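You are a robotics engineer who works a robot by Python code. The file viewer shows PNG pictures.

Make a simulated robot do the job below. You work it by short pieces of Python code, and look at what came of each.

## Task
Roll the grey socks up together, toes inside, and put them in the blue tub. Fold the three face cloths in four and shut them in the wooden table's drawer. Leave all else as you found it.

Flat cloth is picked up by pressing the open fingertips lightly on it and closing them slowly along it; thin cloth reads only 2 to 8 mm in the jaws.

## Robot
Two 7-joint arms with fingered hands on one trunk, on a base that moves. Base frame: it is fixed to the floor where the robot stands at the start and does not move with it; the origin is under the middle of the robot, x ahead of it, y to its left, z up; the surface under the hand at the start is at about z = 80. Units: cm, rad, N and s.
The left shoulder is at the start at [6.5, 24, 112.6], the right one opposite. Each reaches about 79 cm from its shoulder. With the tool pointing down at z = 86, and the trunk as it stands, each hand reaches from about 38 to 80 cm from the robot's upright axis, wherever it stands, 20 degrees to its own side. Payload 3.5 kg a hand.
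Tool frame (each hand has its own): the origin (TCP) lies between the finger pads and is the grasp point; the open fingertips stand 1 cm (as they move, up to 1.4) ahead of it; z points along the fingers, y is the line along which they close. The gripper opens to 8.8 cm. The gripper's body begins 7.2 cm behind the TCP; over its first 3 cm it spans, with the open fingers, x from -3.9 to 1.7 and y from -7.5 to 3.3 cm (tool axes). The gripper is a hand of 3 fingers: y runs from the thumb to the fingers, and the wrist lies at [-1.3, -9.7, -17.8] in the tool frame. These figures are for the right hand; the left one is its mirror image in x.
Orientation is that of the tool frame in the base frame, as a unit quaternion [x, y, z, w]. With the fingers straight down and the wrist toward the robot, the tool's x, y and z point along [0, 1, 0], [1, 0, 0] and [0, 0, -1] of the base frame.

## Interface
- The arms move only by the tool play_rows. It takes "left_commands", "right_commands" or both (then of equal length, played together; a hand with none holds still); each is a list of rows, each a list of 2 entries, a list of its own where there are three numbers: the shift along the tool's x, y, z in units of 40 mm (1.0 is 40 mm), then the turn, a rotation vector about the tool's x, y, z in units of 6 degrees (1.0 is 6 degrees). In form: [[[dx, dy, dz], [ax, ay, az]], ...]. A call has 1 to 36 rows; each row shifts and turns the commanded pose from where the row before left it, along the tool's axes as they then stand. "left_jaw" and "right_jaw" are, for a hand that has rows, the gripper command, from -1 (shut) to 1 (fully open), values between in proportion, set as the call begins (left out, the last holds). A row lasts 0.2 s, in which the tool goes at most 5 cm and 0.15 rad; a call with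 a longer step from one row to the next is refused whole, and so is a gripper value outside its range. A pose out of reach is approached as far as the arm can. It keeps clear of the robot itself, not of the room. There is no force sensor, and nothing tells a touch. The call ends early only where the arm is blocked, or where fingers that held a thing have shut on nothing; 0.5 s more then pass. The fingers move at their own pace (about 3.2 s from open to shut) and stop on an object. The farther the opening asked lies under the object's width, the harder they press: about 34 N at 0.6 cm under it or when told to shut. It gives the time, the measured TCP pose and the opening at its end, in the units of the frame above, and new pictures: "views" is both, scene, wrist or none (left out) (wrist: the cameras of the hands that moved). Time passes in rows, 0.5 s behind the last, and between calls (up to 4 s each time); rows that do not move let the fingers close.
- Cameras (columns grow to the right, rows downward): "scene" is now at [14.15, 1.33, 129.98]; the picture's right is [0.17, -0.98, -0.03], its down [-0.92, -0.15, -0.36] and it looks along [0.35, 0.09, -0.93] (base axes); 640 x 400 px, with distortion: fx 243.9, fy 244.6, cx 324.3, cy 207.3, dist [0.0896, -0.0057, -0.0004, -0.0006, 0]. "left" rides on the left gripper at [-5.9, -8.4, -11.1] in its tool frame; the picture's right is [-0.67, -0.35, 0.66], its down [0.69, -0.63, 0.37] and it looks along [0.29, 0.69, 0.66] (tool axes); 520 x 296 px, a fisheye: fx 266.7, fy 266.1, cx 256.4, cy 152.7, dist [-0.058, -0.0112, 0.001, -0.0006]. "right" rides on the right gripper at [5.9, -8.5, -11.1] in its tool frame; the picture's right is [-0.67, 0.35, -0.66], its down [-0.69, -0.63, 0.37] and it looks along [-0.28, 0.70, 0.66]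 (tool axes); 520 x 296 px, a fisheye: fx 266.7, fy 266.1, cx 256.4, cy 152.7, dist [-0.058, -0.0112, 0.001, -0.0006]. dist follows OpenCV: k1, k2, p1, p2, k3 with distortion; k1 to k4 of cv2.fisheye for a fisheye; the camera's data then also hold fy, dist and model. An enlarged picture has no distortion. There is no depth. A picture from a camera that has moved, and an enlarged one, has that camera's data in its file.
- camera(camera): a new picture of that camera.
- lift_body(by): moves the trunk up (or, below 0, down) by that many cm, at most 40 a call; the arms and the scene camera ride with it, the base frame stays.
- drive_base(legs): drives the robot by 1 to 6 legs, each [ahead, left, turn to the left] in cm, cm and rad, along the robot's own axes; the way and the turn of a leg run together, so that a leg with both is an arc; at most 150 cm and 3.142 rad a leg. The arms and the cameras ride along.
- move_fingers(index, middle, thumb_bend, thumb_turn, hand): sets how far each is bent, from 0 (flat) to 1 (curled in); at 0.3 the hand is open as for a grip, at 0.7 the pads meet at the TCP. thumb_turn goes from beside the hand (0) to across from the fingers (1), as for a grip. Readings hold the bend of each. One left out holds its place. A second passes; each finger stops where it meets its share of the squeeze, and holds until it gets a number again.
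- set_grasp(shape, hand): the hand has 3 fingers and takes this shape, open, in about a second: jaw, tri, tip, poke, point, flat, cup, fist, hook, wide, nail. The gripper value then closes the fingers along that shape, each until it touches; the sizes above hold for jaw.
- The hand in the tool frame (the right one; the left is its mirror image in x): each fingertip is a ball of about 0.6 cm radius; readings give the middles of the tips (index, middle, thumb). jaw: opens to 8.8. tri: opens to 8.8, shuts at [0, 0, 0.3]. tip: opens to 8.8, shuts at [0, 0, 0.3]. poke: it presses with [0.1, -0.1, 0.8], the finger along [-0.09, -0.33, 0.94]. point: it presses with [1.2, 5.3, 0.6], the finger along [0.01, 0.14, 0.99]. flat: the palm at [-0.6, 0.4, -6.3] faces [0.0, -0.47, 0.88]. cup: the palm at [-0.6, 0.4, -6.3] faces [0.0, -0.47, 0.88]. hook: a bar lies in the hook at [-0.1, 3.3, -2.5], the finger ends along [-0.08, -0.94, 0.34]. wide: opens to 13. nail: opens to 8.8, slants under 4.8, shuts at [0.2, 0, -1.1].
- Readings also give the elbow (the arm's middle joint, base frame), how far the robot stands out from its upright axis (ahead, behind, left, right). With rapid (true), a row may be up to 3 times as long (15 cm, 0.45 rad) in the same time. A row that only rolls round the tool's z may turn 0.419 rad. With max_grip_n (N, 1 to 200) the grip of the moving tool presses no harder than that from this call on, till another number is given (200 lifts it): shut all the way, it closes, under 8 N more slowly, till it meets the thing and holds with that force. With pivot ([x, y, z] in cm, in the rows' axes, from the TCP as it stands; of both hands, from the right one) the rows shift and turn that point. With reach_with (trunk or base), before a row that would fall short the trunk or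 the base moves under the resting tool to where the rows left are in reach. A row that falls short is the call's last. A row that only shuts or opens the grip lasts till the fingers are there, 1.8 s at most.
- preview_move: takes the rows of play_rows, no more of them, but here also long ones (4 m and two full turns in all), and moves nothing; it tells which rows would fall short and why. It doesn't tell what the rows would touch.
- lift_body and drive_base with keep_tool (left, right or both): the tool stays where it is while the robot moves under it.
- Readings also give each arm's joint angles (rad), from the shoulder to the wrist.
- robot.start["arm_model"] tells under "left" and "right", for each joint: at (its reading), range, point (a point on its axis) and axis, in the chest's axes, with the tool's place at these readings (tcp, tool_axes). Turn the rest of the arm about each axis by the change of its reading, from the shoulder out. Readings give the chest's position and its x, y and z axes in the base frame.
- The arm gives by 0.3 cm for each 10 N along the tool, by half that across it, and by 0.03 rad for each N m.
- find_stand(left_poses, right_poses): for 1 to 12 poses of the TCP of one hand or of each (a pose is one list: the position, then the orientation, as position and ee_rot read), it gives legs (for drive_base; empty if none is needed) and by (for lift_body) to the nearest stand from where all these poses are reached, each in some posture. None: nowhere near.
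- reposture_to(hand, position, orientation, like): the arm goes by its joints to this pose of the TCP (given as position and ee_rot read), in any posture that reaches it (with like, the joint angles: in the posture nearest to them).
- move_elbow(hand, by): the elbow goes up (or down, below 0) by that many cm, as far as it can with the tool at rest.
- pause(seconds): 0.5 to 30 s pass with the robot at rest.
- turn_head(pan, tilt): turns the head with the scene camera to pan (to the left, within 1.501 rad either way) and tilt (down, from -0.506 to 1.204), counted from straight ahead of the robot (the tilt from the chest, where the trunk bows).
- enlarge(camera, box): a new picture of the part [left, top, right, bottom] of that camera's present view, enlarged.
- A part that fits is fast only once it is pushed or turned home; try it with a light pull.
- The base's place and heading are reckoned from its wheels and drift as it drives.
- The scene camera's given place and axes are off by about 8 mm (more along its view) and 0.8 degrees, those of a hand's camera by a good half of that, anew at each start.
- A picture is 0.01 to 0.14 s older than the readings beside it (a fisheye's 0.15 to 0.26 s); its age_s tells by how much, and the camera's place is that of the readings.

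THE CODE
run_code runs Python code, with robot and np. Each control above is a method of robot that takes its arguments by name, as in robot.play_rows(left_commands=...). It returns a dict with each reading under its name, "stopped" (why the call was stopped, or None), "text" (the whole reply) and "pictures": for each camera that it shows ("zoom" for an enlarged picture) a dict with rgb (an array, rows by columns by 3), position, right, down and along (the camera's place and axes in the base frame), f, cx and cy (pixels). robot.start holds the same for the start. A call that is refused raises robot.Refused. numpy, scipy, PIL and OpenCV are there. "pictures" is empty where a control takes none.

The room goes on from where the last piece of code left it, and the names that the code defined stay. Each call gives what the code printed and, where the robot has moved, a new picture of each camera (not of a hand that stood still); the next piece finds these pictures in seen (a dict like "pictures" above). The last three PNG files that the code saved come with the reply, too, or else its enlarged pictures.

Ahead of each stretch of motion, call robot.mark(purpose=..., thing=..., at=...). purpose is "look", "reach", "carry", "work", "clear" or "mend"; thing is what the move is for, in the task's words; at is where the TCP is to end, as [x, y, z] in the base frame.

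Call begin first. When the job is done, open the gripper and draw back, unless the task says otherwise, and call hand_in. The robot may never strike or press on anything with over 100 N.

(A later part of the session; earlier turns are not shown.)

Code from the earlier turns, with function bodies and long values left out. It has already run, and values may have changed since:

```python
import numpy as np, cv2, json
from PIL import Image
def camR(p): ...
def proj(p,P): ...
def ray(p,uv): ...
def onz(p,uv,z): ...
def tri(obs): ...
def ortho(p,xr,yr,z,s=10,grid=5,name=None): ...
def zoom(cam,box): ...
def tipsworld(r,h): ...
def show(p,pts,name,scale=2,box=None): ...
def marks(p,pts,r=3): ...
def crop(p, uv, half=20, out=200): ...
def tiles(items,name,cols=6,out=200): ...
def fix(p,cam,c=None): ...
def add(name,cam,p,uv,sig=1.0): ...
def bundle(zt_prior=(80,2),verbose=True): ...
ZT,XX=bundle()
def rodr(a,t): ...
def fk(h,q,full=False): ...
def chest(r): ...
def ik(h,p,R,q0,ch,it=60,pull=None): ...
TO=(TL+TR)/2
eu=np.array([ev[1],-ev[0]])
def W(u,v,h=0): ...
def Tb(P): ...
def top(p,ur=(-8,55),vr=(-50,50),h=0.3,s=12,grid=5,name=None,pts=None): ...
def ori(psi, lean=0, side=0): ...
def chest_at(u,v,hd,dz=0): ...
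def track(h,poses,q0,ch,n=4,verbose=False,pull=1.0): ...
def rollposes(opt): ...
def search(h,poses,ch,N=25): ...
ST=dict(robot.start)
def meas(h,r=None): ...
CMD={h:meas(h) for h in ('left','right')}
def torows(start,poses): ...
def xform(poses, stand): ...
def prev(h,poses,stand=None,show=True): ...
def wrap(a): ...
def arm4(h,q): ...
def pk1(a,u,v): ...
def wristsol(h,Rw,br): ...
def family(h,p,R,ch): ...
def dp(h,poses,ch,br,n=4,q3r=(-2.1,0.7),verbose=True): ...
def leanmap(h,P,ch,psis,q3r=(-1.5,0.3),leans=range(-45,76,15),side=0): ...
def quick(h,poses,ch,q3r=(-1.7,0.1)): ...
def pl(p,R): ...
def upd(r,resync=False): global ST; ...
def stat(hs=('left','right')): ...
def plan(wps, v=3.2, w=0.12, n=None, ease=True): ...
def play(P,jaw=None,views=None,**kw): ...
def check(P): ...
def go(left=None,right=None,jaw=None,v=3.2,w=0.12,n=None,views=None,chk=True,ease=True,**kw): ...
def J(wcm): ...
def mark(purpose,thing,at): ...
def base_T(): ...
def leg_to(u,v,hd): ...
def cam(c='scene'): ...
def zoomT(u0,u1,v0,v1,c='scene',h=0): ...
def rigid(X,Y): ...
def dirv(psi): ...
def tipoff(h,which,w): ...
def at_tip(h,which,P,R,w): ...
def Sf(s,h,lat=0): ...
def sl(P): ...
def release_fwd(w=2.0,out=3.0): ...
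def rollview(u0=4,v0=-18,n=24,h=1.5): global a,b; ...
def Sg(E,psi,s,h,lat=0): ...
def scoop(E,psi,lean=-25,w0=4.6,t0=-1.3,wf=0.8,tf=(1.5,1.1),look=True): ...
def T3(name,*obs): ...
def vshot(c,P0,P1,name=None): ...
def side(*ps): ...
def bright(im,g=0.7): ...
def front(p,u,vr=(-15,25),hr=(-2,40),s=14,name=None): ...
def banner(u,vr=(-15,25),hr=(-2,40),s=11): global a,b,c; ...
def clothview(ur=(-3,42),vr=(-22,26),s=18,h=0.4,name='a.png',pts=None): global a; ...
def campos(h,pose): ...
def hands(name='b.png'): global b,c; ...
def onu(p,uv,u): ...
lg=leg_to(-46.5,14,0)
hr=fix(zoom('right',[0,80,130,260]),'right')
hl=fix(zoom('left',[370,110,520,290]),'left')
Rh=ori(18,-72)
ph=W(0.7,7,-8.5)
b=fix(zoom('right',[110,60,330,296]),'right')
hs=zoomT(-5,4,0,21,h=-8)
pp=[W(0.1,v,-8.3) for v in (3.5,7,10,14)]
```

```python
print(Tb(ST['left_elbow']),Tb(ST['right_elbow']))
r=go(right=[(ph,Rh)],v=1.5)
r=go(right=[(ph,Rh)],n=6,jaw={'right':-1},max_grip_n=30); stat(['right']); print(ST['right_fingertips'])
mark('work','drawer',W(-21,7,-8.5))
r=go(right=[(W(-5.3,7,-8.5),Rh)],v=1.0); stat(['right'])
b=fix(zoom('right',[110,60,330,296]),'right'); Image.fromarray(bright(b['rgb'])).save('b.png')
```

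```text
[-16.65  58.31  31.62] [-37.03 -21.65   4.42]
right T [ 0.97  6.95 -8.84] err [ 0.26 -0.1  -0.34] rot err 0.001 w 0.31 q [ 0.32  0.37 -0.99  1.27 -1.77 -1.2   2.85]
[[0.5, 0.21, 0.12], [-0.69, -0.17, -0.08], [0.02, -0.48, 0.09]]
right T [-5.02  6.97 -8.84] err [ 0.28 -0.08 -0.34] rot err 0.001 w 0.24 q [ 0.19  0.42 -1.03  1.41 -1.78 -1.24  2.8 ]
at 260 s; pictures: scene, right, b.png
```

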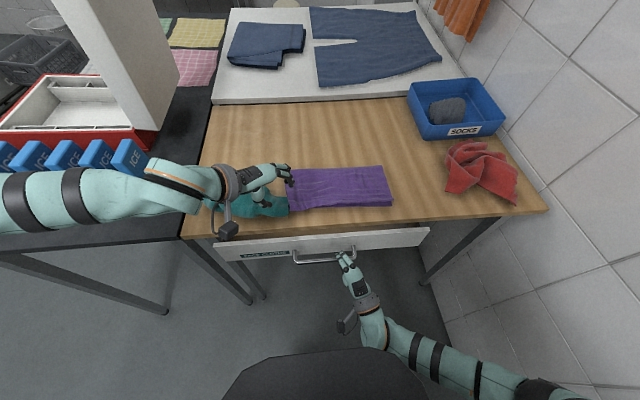

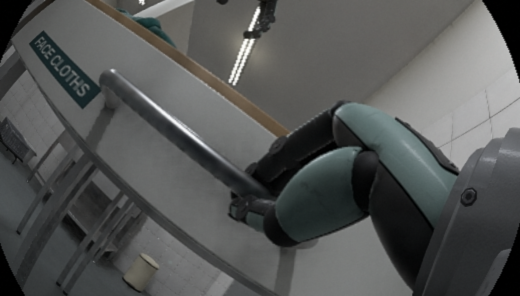

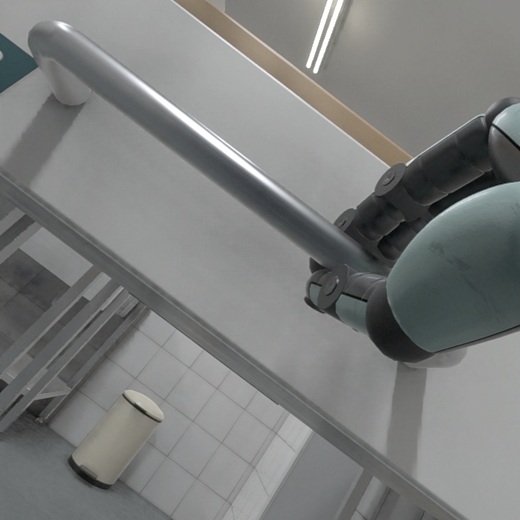

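```python
r=go(right=[(W(-5.8,7,-8.8),Rh)],n=2); stat(['right'])
before=meas('right')[0]
r=upd(robot.drive_base(legs=[[-13.5,0,0]]),True); print(base_T(),r['stopped']); stat()
dz_=zoomT(-24,4,-20,42,h=-6)
Image.fromarray(bright(dz_['rgb'])).save('b.png')
top(dz_,ur=(-28,8),vr=(-22,44),s=16,h=-3.5,name='a.png');
```

```text
right T [-5.63  6.96 -8.95] err [ 0.16 -0.07 -0.15] rot err 0.002 w 0.24 q [ 0.18  0.41 -1.03  1.41 -1.79 -1.26  2.8 ]
(np.float64(-59.94962973497279), np.float64(13.69017264649375), np.float64(-0.0069395355773588215)) None
left T [-11.6   20.13  10.95] err [0. 0. 0.] rot err 0.000 w 4.88 q [ 1.33  1.15 -1.35  2.15  0.84 -0.65  1.07]
right T [-19.25   7.15  -9.02] err [0. 0. 0.] rot err 0.000 w 0.0 q [ 0.18  0.41 -1.04  1.4  -1.79 -1.26  2.8 ]
at 262 s; pictures: scene, right, left, b.png, a.png
```

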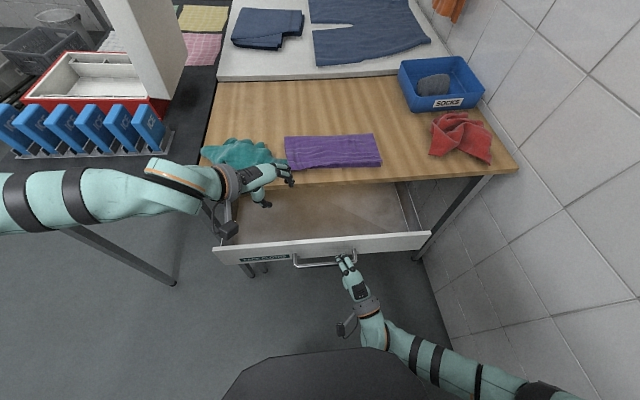

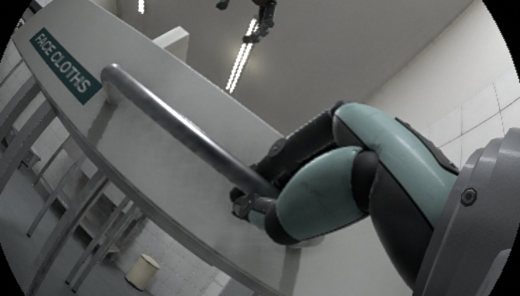

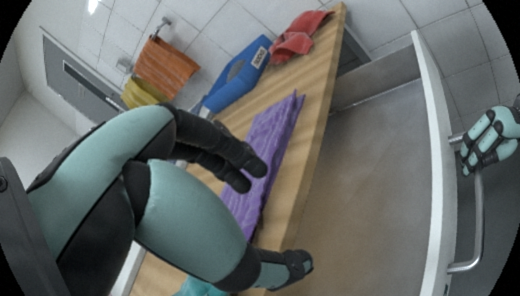

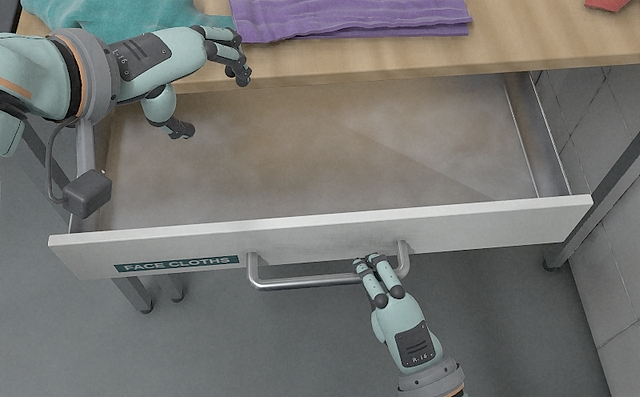

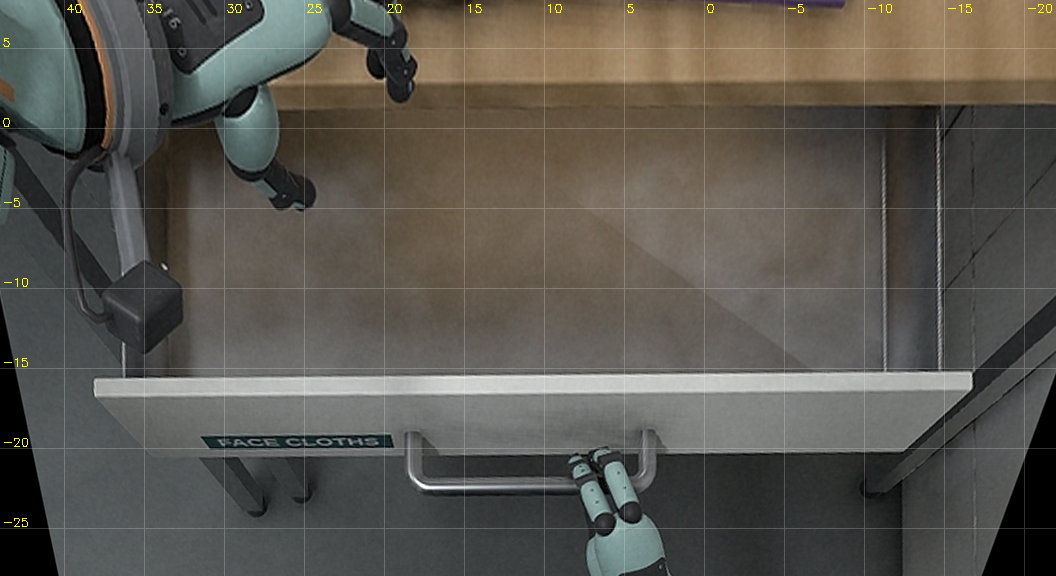

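```python
dl=fix(zoom('left',[310,10,470,170]),'left'); ds=zoomT(-20,2,-19,-6,h=-6)
Image.fromarray(bright(side(ds,dl))).save('a.png')
```

```text
at 262 s; pictures: a.png
```

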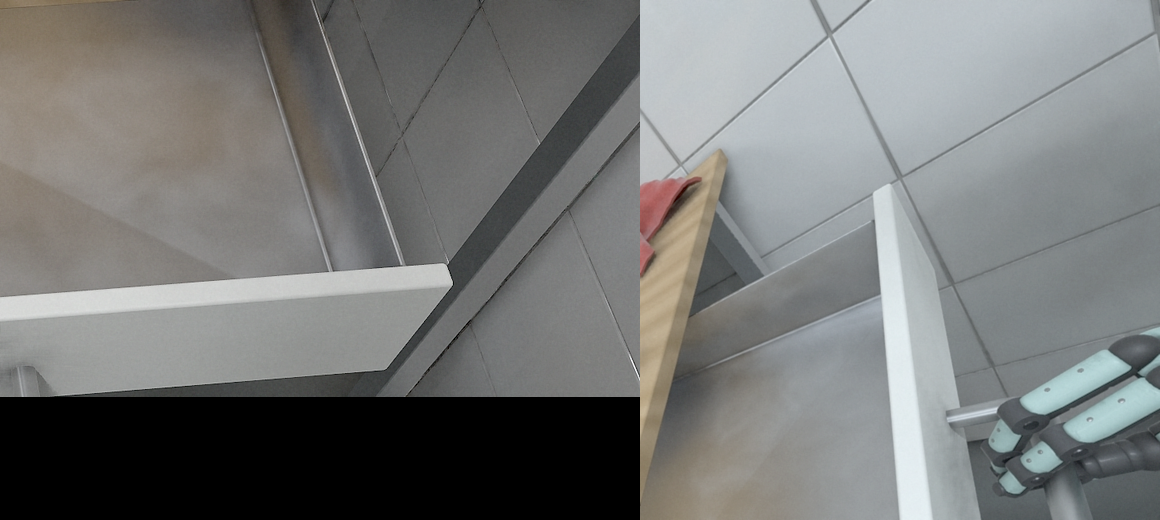

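```python
def line2(pa,ua,pb,ub):
    # 3D line from two image lines; returns its point at u=-8
    A=[];bb=[]
    for p,uv in ((pa,ua),(pb,ub)):
        d=ray(p,uv); n=np.cross(d[0],d[1]); n/=np.linalg.norm(n); A.append(n); bb.append(n@p['position'])
    out=[]
    for u in (-12,-4):
        X=np.linalg.solve(np.array(A+[np.r_[eu,0]]),np.array(bb+[eu@TO+u])); out.append(Tb(X).round(1))
    return out
print('wall top',line2(ds,[(313,0),(402,264)],dl,[(52,316),(234,220)]))
print('floor',line2(ds,[(257,30),(331,270)],dl,[(35,381),(239,296)]))
T3('front top inner',(ds,(446,263)),(dl,(233,193)))
T3('front top outer',(ds,(453,284)),(dl,(250,184)))
T3('front bottom outer',(ds,(387,369)),(dl,(294,268)))
T3('table corner',(cam(),(518,171)),(dl,(82,150)))
print(Tb(onz(dz_,[(290,283)],ZT-8.3)))
```

```text
wall top [array([-12. , -15. ,  -4.1]), array([ -4. , -15. ,  -4.2])]
floor [array([-12. , -14.6, -11.1]), array([ -4. , -14.7, -11.3])]
front top inner [-15.5 -16.4  -2.8] [0.1, 0.1]
front top outer [-16.6 -16.4  -2.8] [0.08, 0.08]
front bottom outer [-16.7 -16.3 -11.9] [0.11, 0.11]
table corner [  0.4 -44.5  -0.5] [0.47, 0.47]
[[-20.61  14.73  -8.3 ]]
at 262 s; pictures: none, as the robot has not moved
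```

```python
r=upd(robot.drive_base(legs=[[-3.2,0,0]]),True); print(base_T(),r['stopped'])
p0,R0=CMD['right']
mark('clear','drawer',W(-20,-2,6))
r=go(right=[(p0+[0,0,0.3],R0)],n=6,jaw={'right':J(4.2)})
t0=Tb(p0)
L=[(W(t0[0]-2.2,t0[1]-2.5,-7.6),ori(28,-68)),(W(t0[0]-4.6,t0[1]-5.5,-5),ori(42,-60)),(W(t0[0]-3,-2,4),ori(60,-35)),(W(t0[0]+8,0,12),ori(80,-10,-5))]
P=plan({'right':L},v=2.2); print(check(P)); print(t0)
dz_=zoomT(-26,4,-20,42,h=-6); top(dz_,ur=(-30,8),vr=(-22,44),s=16,h=-2.8,name='a.png');
```

```text
(np.float64(-63.04224156195315), np.float64(14.05452424539399), np.float64(-0.17882687411660594)) None
PREVIEW ['right hand would fall short: row 12, 13, 14, 15, 16 (row 12: joint 7 at its end (1 is at the shoulder); short by 1.6 cm and 0.07 rad; another posture of the arm reaches the last pose; with reach_with the robot looks for a place from which the rows are in reach)']
False
[-22.31   7.2   -9.06]
at 267 s; pictures: scene, right, left, a.png
```

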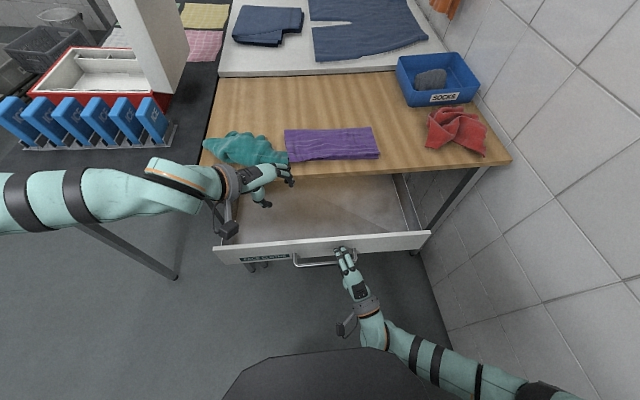

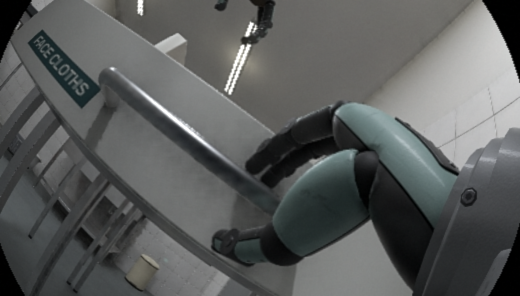

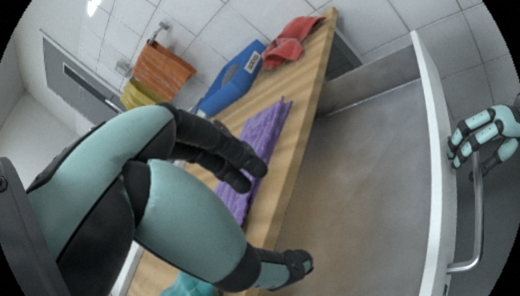

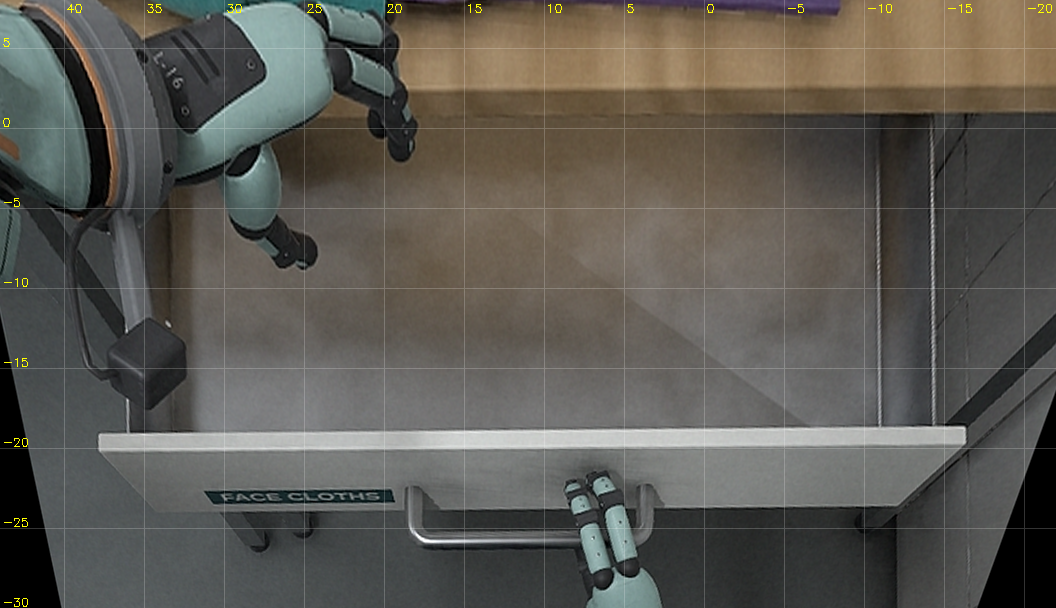

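```python
L=[(W(-24.5,5.2,-8.2),ori(25,-70)),(W(-27,2.3,-6.5),ori(30,-66)),(W(-26.5,-2,1),ori(18,-52)),(W(-19,-3,8),ori(10,-25)),(W(-10,-2,11),ori(45,-10))]
P=plan({'right':L},v=2.4); ok=check(P); print(ok)
if ok:
    r=play(P,jaw={'right':J(5)}); stat(['right']); print(Tb(ST['right_elbow']))
```

```text
True
right T [-10.03  -2.03  11.11] err [-0.03 -0.03  0.11] rot err 0.004 w 4.93 q [ 0.95  1.13 -0.78  1.96  1.45 -0.98  0.46]
[-37.51 -33.29  25.52]
at 271 s; pictures: scene, right
```

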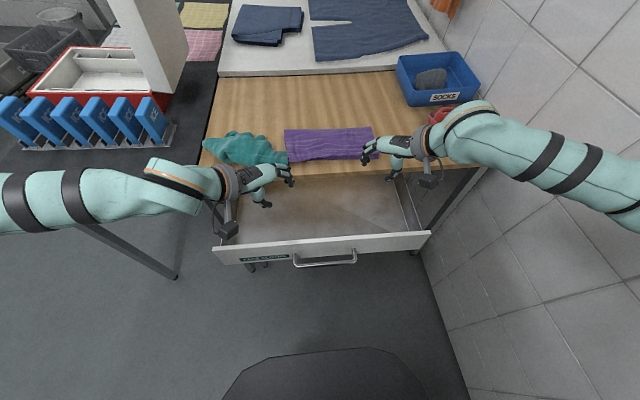

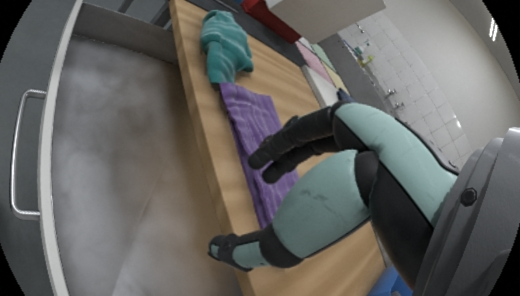

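```python
mark('reach','purple face cloth',W(15.8,6,1))
r=upd(robot.drive_base(legs=[leg_to(-49,14,0)]),True); print(base_T(),r['stopped']); stat()
clothview(ur=(-28,24),vr=(-22,40),s=15,h=0.6)
wl=fix(zoom('left',[300,0,520,296]),'left'); wr=fix(zoom('right',[0,0,220,296]),'right')
Image.fromarray(bright(side(wl,wr))).save('b.png')
```

```text
(np.float64(-48.76038554760714), np.float64(13.353105122836997), np.float64(-0.23612265362968832)) None
left T [-0.46 20.2  11.02] err [0. 0. 0.] rot err 0.000 w 4.88 q [ 1.33  1.15 -1.35  2.16  0.83 -0.66  1.07]
right T [ 4.33 -1.95 11.1 ] err [0. 0. 0.] rot err 0.000 w 4.93 q [ 0.95  1.13 -0.78  1.96  1.45 -0.98  0.47]
at 273 s; pictures: scene, right, left, a.png, b.png
```

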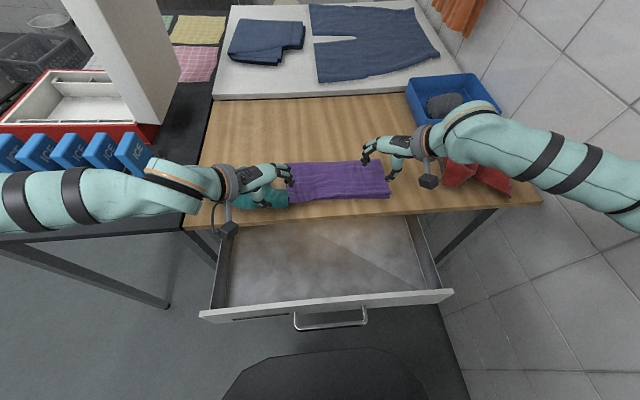

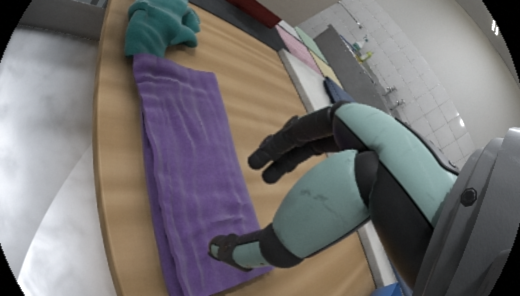

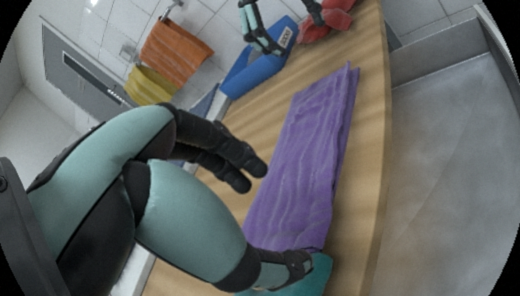

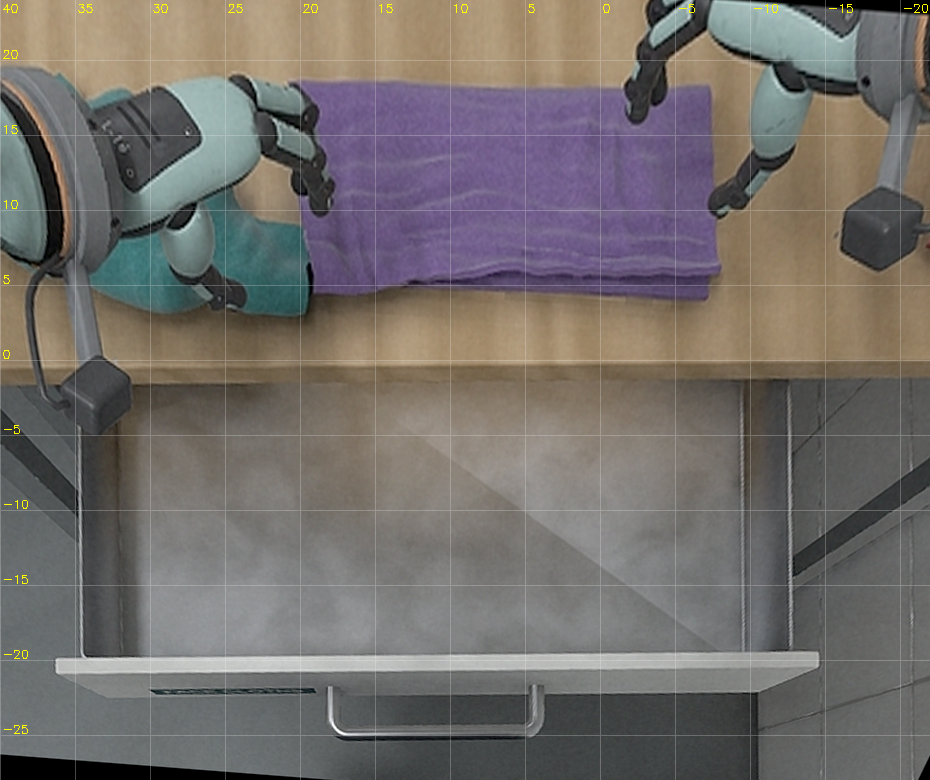

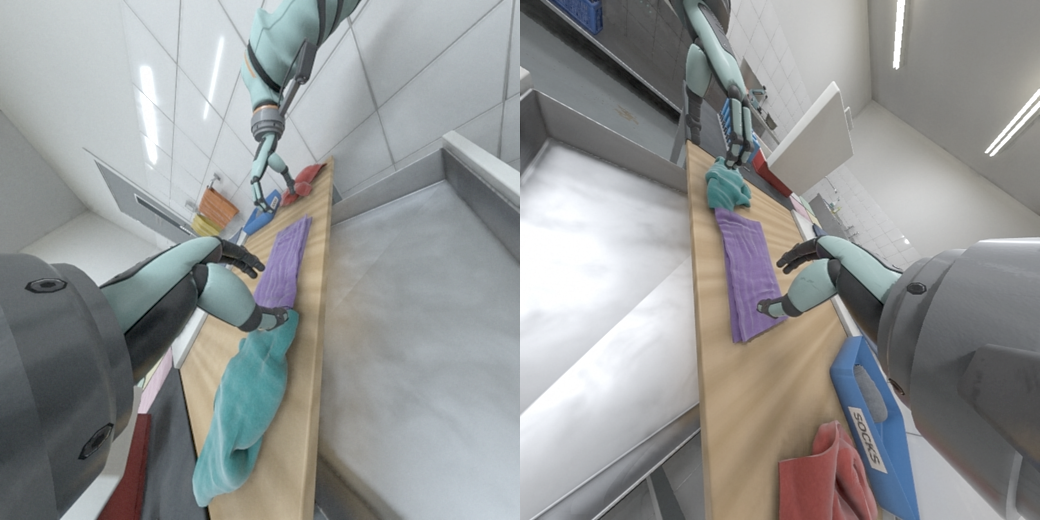

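```python
def pair(uc,v,h,du=7.7,lnL=0,lnR=0,sd=8,dv=0.0):
    return (W(uc-du/2,v-dv/2,h),ori(-90,lnL,sd)),(W(uc+du/2,v+dv/2,h),ori(90,lnR,-sd))
def prev2(prs):
    r=robot.preview_move(left_commands=torows(CMD['left'],[p[0] for p in prs]),right_commands=torows(CMD['right'],[p[1] for p in prs])); print([l[:260] for l in r['text'].split('\n') if 'fingertips' not in l])
for sd in (5,10,15):
    prs=[((W(5,11,9),ori(-75,-5,sd)),(W(14,2,9),ori(78,-5,-sd))),pair(11.85,6.2,4,sd=sd),pair(11.85,6.2,0.8,sd=sd),pair(10,8,16,sd=sd),pair(-9,28,14,sd=3),pair(-9,33,3,sd=0),pair(-9,28,-4,sd=0,lnL=10,lnR=-10),pair(-9,23,-9.3,sd=0,lnL=25,lnR=-20)]
    prev2(prs)
print([campos(h,p).round(1) for h,p in zip(('left','right'),prs[-1])])
```

```text
['every row is in reach']
['every row is in reach']
['every row is in reach']
[array([-18.8,  26. ,   4.3]), array([-11.1,  11.3,  -1.8])]
at 273 s; pictures: scene
```

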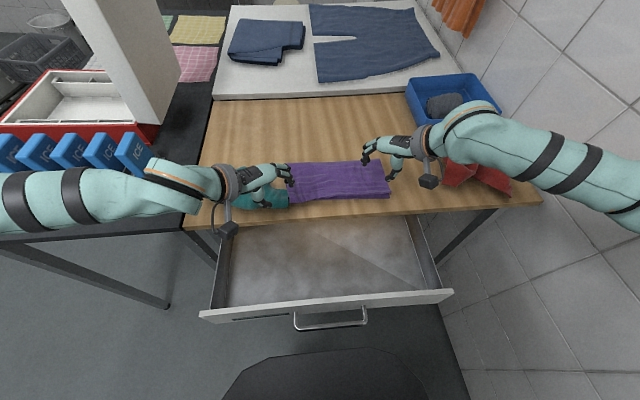

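```python
def go2(prs,**kw): return go(left=[p[0] for p in prs],right=[p[1] for p in prs],**kw)
pk=pair(11.9,6.2,0.8,sd=4,dv=0.5)
r=go2([((W(5,11,9),ori(-75,-5,4)),(W(14,2,9),ori(78,-5,-4))),pair(11.9,6.2,3.5,sd=4,dv=0.5),pk],v=[3,2.5,1.2],jaw={'left':J(4.2),'right':J(4.2)}); stat()
mark('work','purple face cloth',W(15.7,6.4,15))
r=go2([pk],n=8,jaw={'left':-1,'right':-1},max_grip_n=15); stat()
for h in ('left','right'): print(h,ST[h+'_fingertips'])
hands(); clothview(ur=(-3,24),s=20)
```

```text
left T [8.02 5.83 1.21] err [-0.05 -0.12  0.41] rot err 0.007 w 4.16 q [ 1.51  0.32 -1.45  0.93  2.22 -0.91 -0.69]
right T [15.85  6.56  1.26] err [0.11 0.09 0.46] rot err 0.005 w 4.18 q [ 1.36  0.33 -0.81  0.46  2.08 -1.44 -1.02]
left T [8.   5.85 1.22] err [-0.07 -0.09  0.42] rot err 0.004 w 0.26 q [ 1.52  0.32 -1.45  0.93  2.22 -0.91 -0.68]
right T [15.86  6.63  1.32] err [0.13 0.16 0.52] rot err 0.005 w 0.0 q [ 1.37  0.33 -0.81  0.46  2.07 -1.44 -1.01]
left [[-0.23, 0.33, 0.31], [0.75, 0.31, 0.29], [0.27, -1.43, 0.27]]
right [[0.61, 0.07, 0.32], [-1.1, 0.1, 0.26], [0.05, -1.59, 0.33]]
at 280 s; pictures: scene, right, left, b.png, a.png
```

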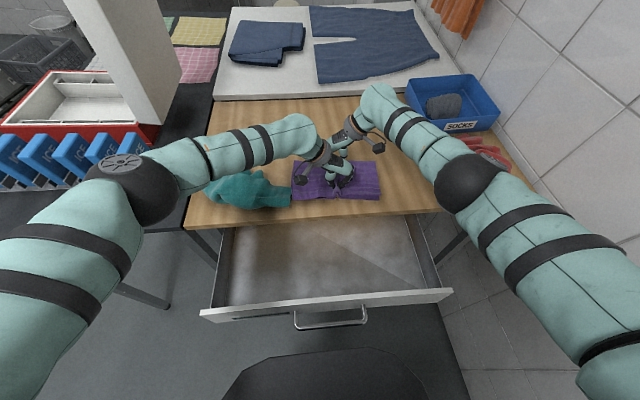

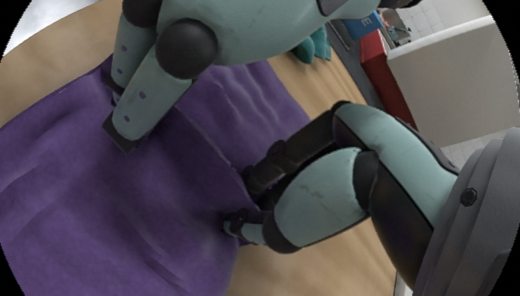

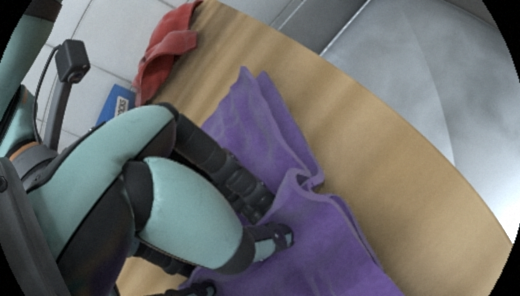

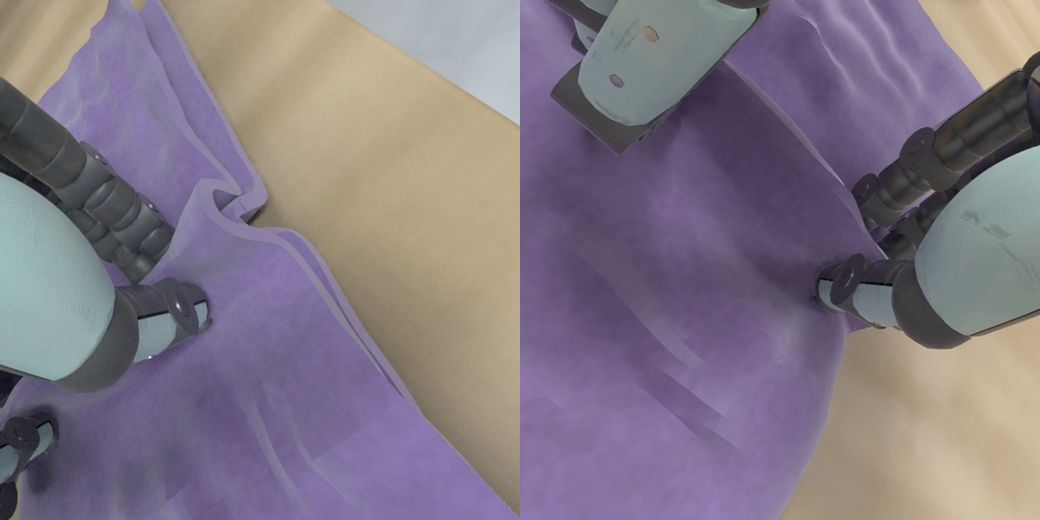

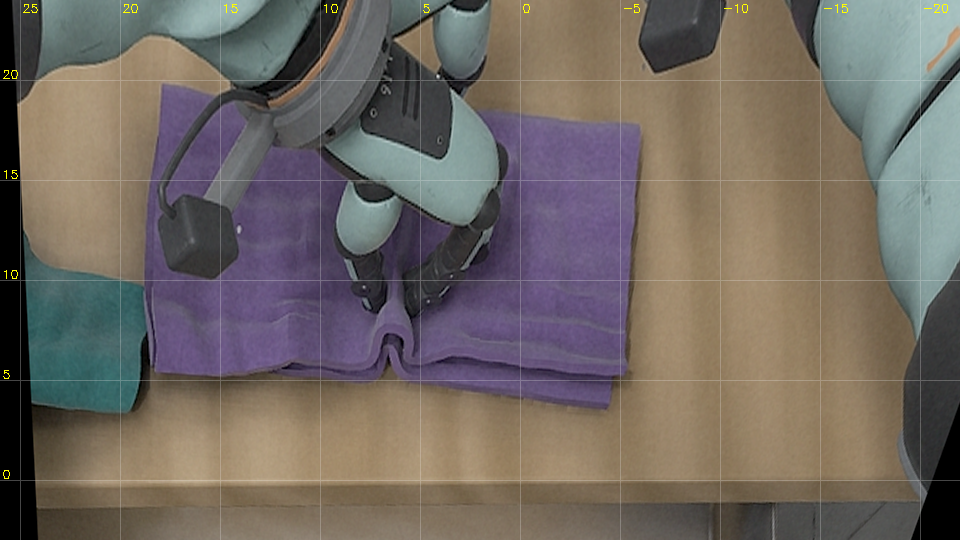

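```python
mark('carry','purple face cloth',W(-5.3,23,-9.3))
r=go2([pair(11.6,6.0,7,sd=4,dv=0.4),pair(9.5,6.5,14.5,sd=4,dv=0.2),pair(-3,14,15,sd=2),pair(-8.8,24,11,sd=0)],v=[2,2,2.6,2.4]); stat()
hands(); a=vshot('scene',(-17,16,-3),(-1,32,12),'a.png')
```

```text
left T [-12.63  24.08  11.  ] err [ 0.04  0.07 -0.  ] rot err 0.004 w 0.24 q [ 1.65  1.28 -1.62  2.29  1.93 -0.7  -0.19]
right T [-4.92 24.12 10.97] err [ 0.05  0.11 -0.03] rot err 0.003 w 0.0 q [ 1.38  0.46 -1.06  1.65  1.76 -1.29  0.16]
at 285 s; pictures: scene, right, left, b.png, a.png
```

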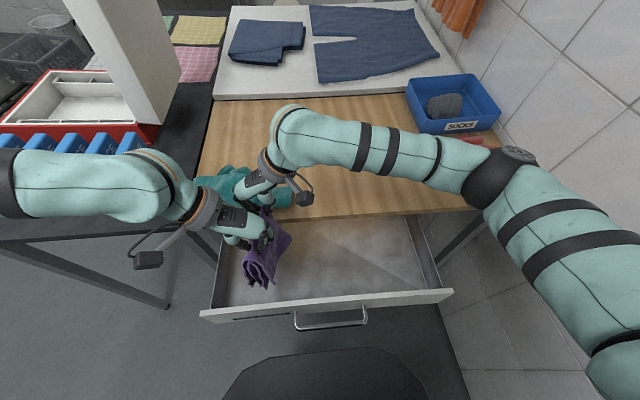

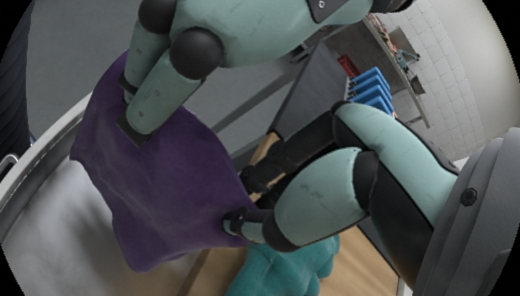

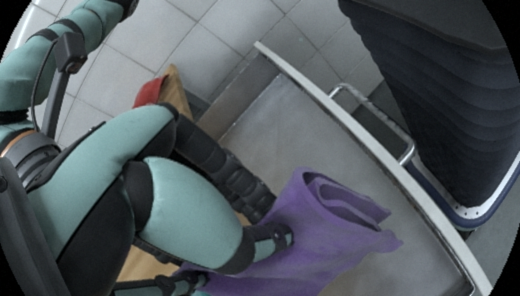

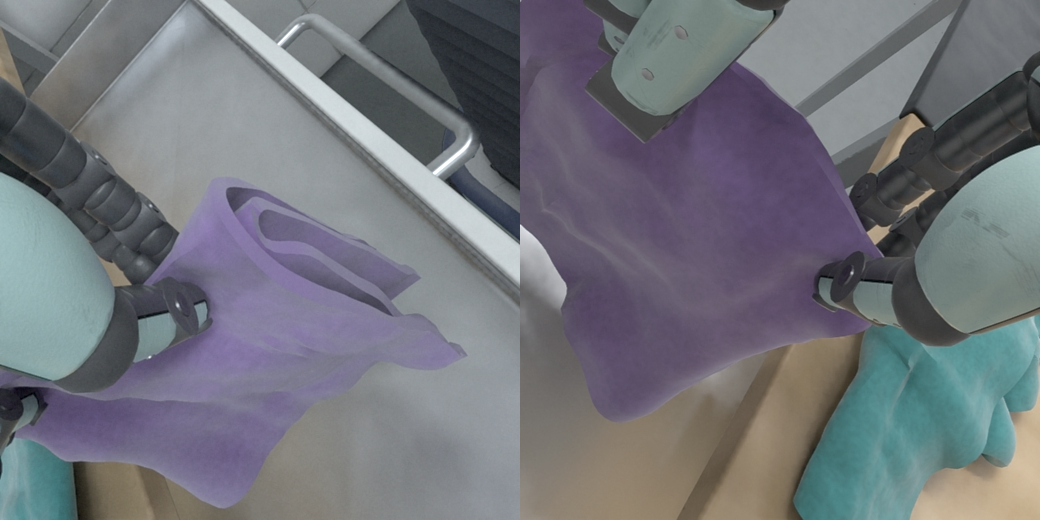

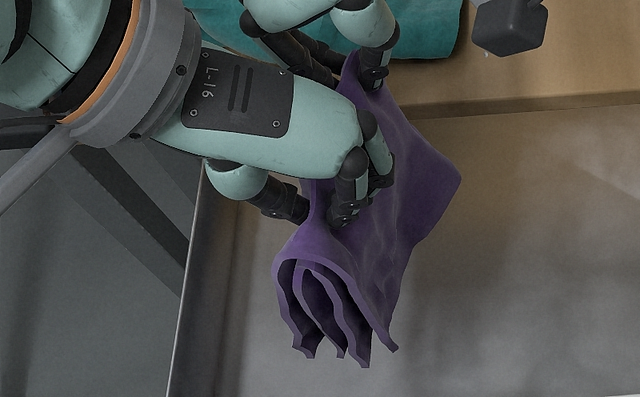

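```python
prs=[pair(-8.8,31,5,sd=0),pair(-8.8,32.8,2,sd=0),pair(-8.8,30.2,-0.2,sd=0,lnL=3,lnR=-3),pair(-8.8,26.3,-3,sd=0,lnL=10,lnR=-9)]
r=go2(prs,v=[2.2,1.5,1.5,1.6]); stat()
hands(); a=vshot('scene',(-17,18,-11),(-1,36,0),'a.png')
```

```text
left T [-12.57  26.35  -3.  ] err [ 0.09  0.03 -0.  ] rot err 0.002 w 0.18 q [ 1.44  1.06 -1.78  2.11  1.47 -0.67 -0.01]
right T [-4.89 26.41 -2.98] err [0.07 0.09 0.02] rot err 0.005 w 0.0 q [ 1.07  0.32 -1.1   1.42  1.54 -0.96 -0.25]
at 288 s; pictures: scene, right, left, b.png, a.png
```

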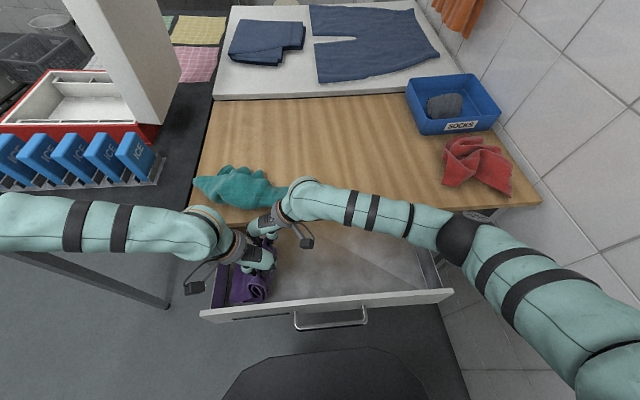

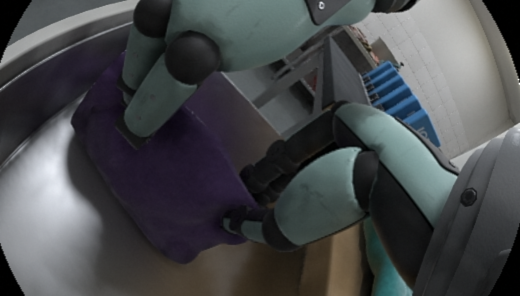

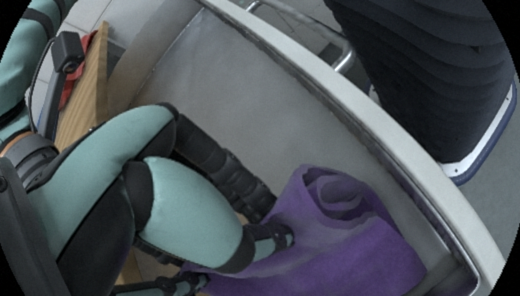

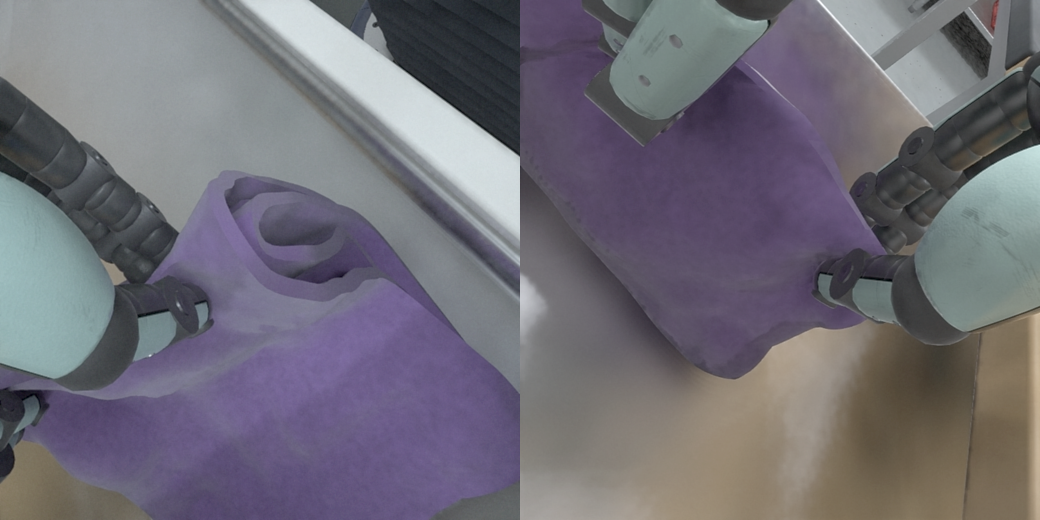

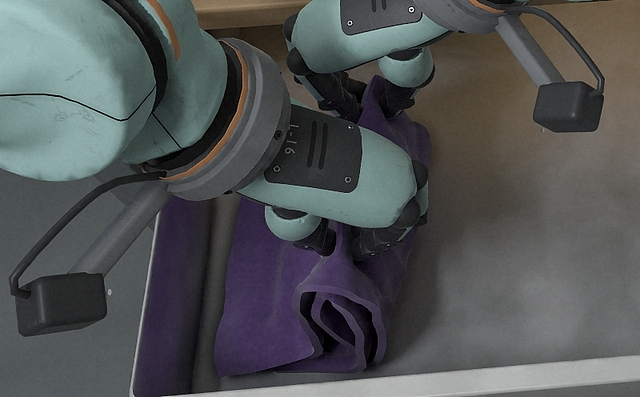

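```python
prs=[pair(-8.8,23,-6,sd=0,lnL=20,lnR=-16),pair(-8.8,20.6,-9.0,sd=0,lnL=28,lnR=-22)]
print([campos(h,p).round(1) for h,p in zip(('left','right'),prs[-1])])
r=go2(prs,v=1.5); stat()
hands(); a=vshot('scene',(-17,14,-11),(-1,36,-5),'a.png')
```

```text
[array([-18.6,  22.8,   4.8]), array([-10.9,   8.6,  -1.9])]
left T [-12.63  20.6   -8.93] err [ 0.02 -0.    0.07] rot err 0.004 w 0.0 q [ 1.48  0.61 -1.86  1.85  1.44 -1.    0.39]
right T [-4.94 20.6  -8.9 ] err [ 0.01 -0.    0.1 ] rot err 0.005 w 0.0 q [ 0.78  0.39 -0.94  1.36  1.82 -0.84 -0.89]
at 290 s; pictures: scene, right, left, b.png, a.png
```

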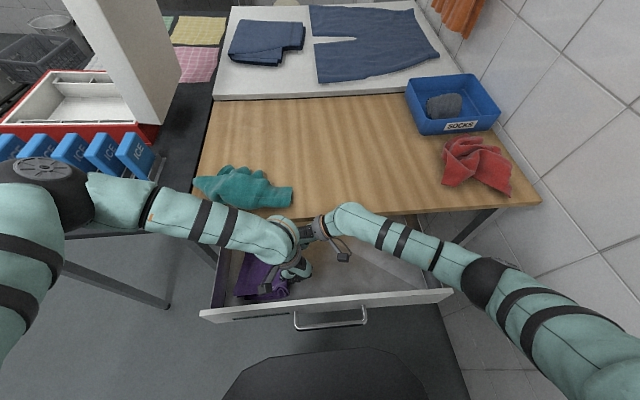

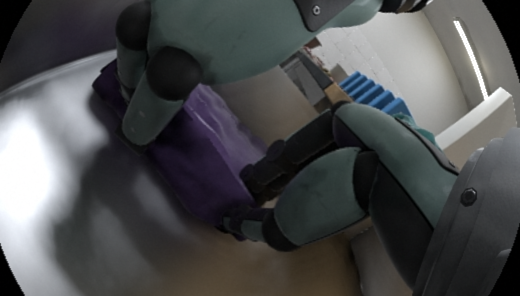

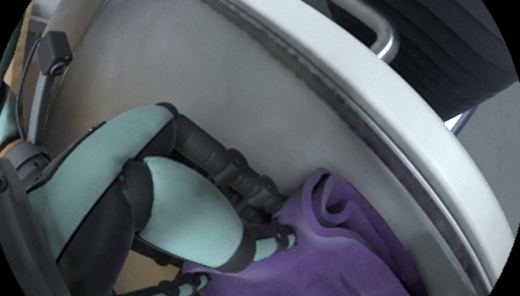

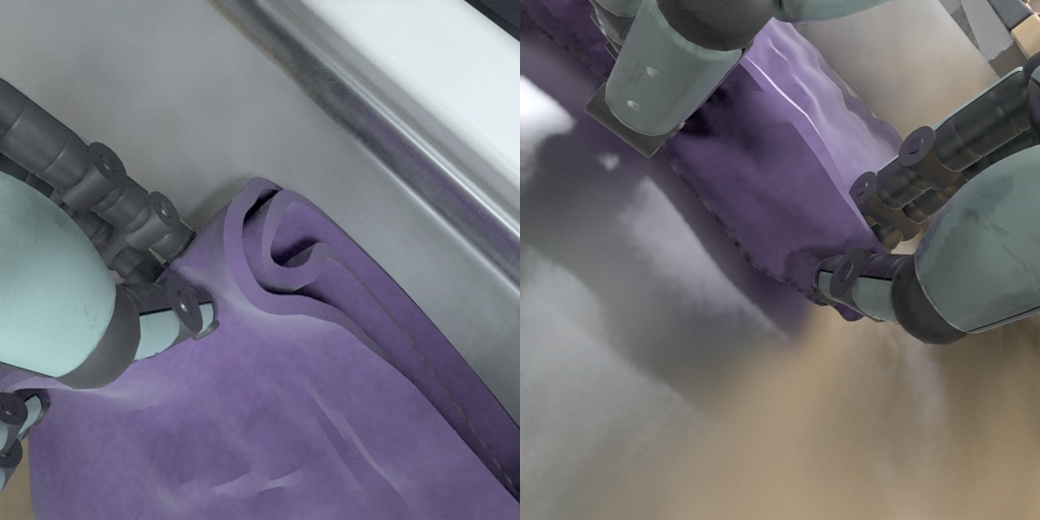

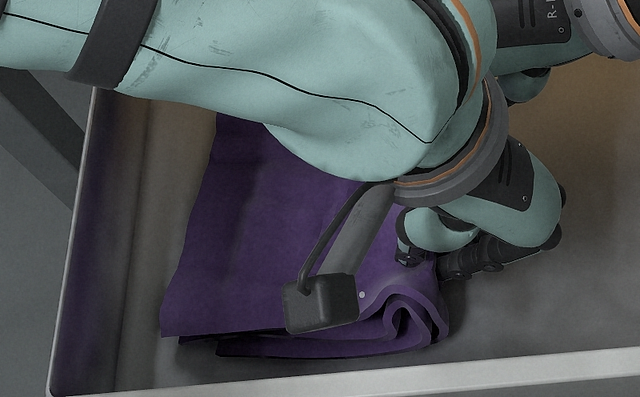

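```python
mark('clear','purple face cloth',W(-5,14,6))
r=go2([pair(-8.8,19.3,-8.8,sd=0,lnL=28,lnR=-22)],n=5,jaw={'left':J(2.8),'right':J(2.8)},ease=False)
r=go2([pair(-8.8,16.8,-7.2,sd=0,lnL=26,lnR=-20),pair(-8.8,15.5,-2,sd=0,lnL=15,lnR=-12)],v=[1.2,2.2])
r=go(left=[(W(-11,20,6),ori(-75,5)),(W(0,33,11),ori(-35,-5)),(W(8,41,9),ori(-10,-5))],right=[(W(-4.5,13,6),ori(88,-10)),(W(2,10,9),ori(85,-12)),(W(6,11,8),ori(85,-15))],jaw={'left':J(4.2),'right':J(3.4)}); stat()
a=vshot('scene',(-19,14,-11),(-1,36,-9),'b.png'); Image.fromarray(bright(top(a,ur=(-22,3),vr=(10,40),s=24,h=-9.8))).save('a.png')
```

```text
left T [ 8.06 41.05  9.05] err [0.06 0.04 0.05] rot err 0.005 w 4.14 q [ 1.4   1.38 -1.46  1.9   1.13 -0.84  1.27]
right T [ 6.03 11.12  7.99] err [ 0.05  0.11 -0.01] rot err 0.004 w 3.3 q [ 1.12  0.69 -0.84  1.43  2.07 -1.15 -0.52]
at 298 s; pictures: scene, right, left, b.png, a.png
```

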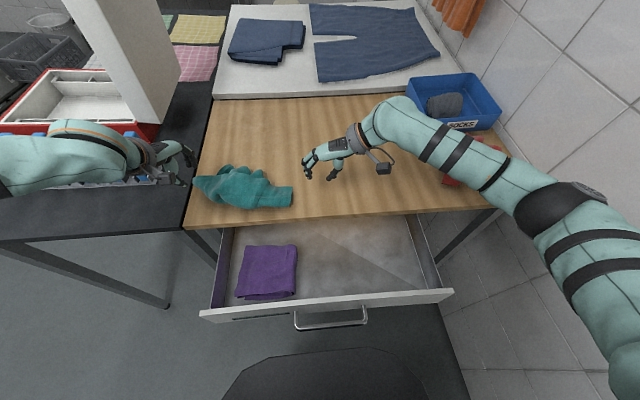

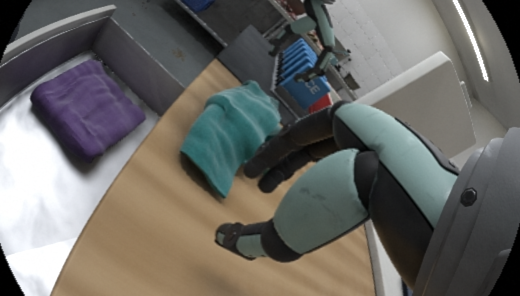

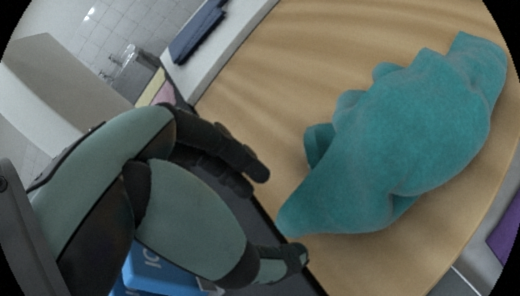

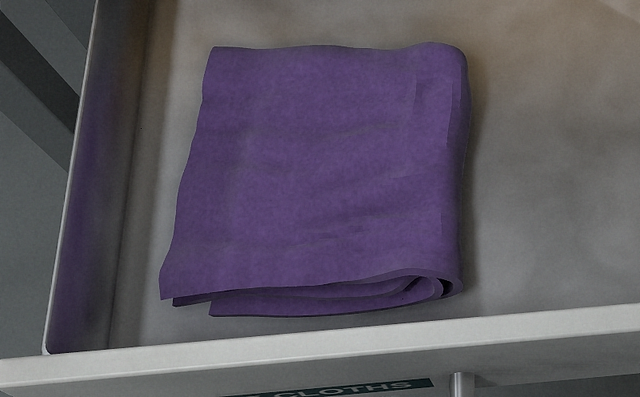

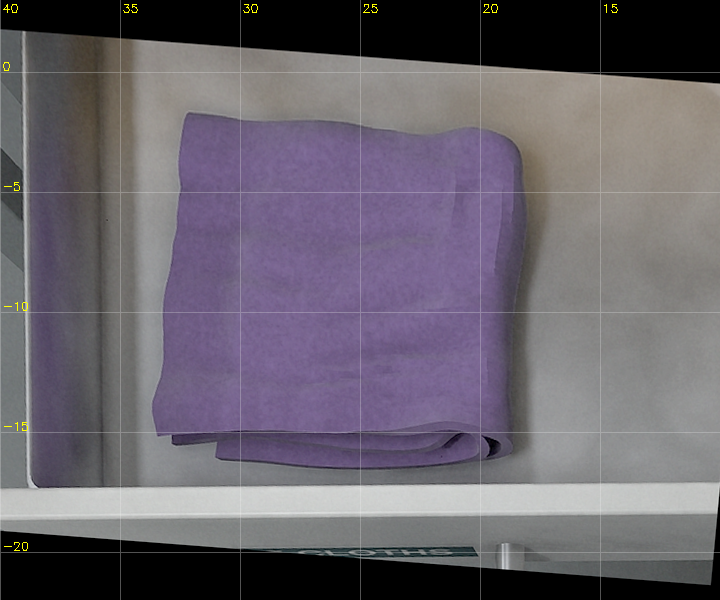

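```python
print(Tb(ST['left_elbow']),Tb(ST['right_elbow']))
ta=zoomT(2,18,33,47,h=2); tb=zoomT(1,16,15,29,h=2); tl=fix(zoom('left',[250,90,400,270]),'left'); tr=fix(zoom('right',[160,70,300,220]),'right')
Image.fromarray(bright(side(ta,tl))).save('a.png'); Image.fromarray(bright(side(tb,tr))).save('b.png')
```

```text
[-23.38  62.15  35.82] [-15.77 -22.05  21.22]
at 298 s; pictures: a.png, b.png
```

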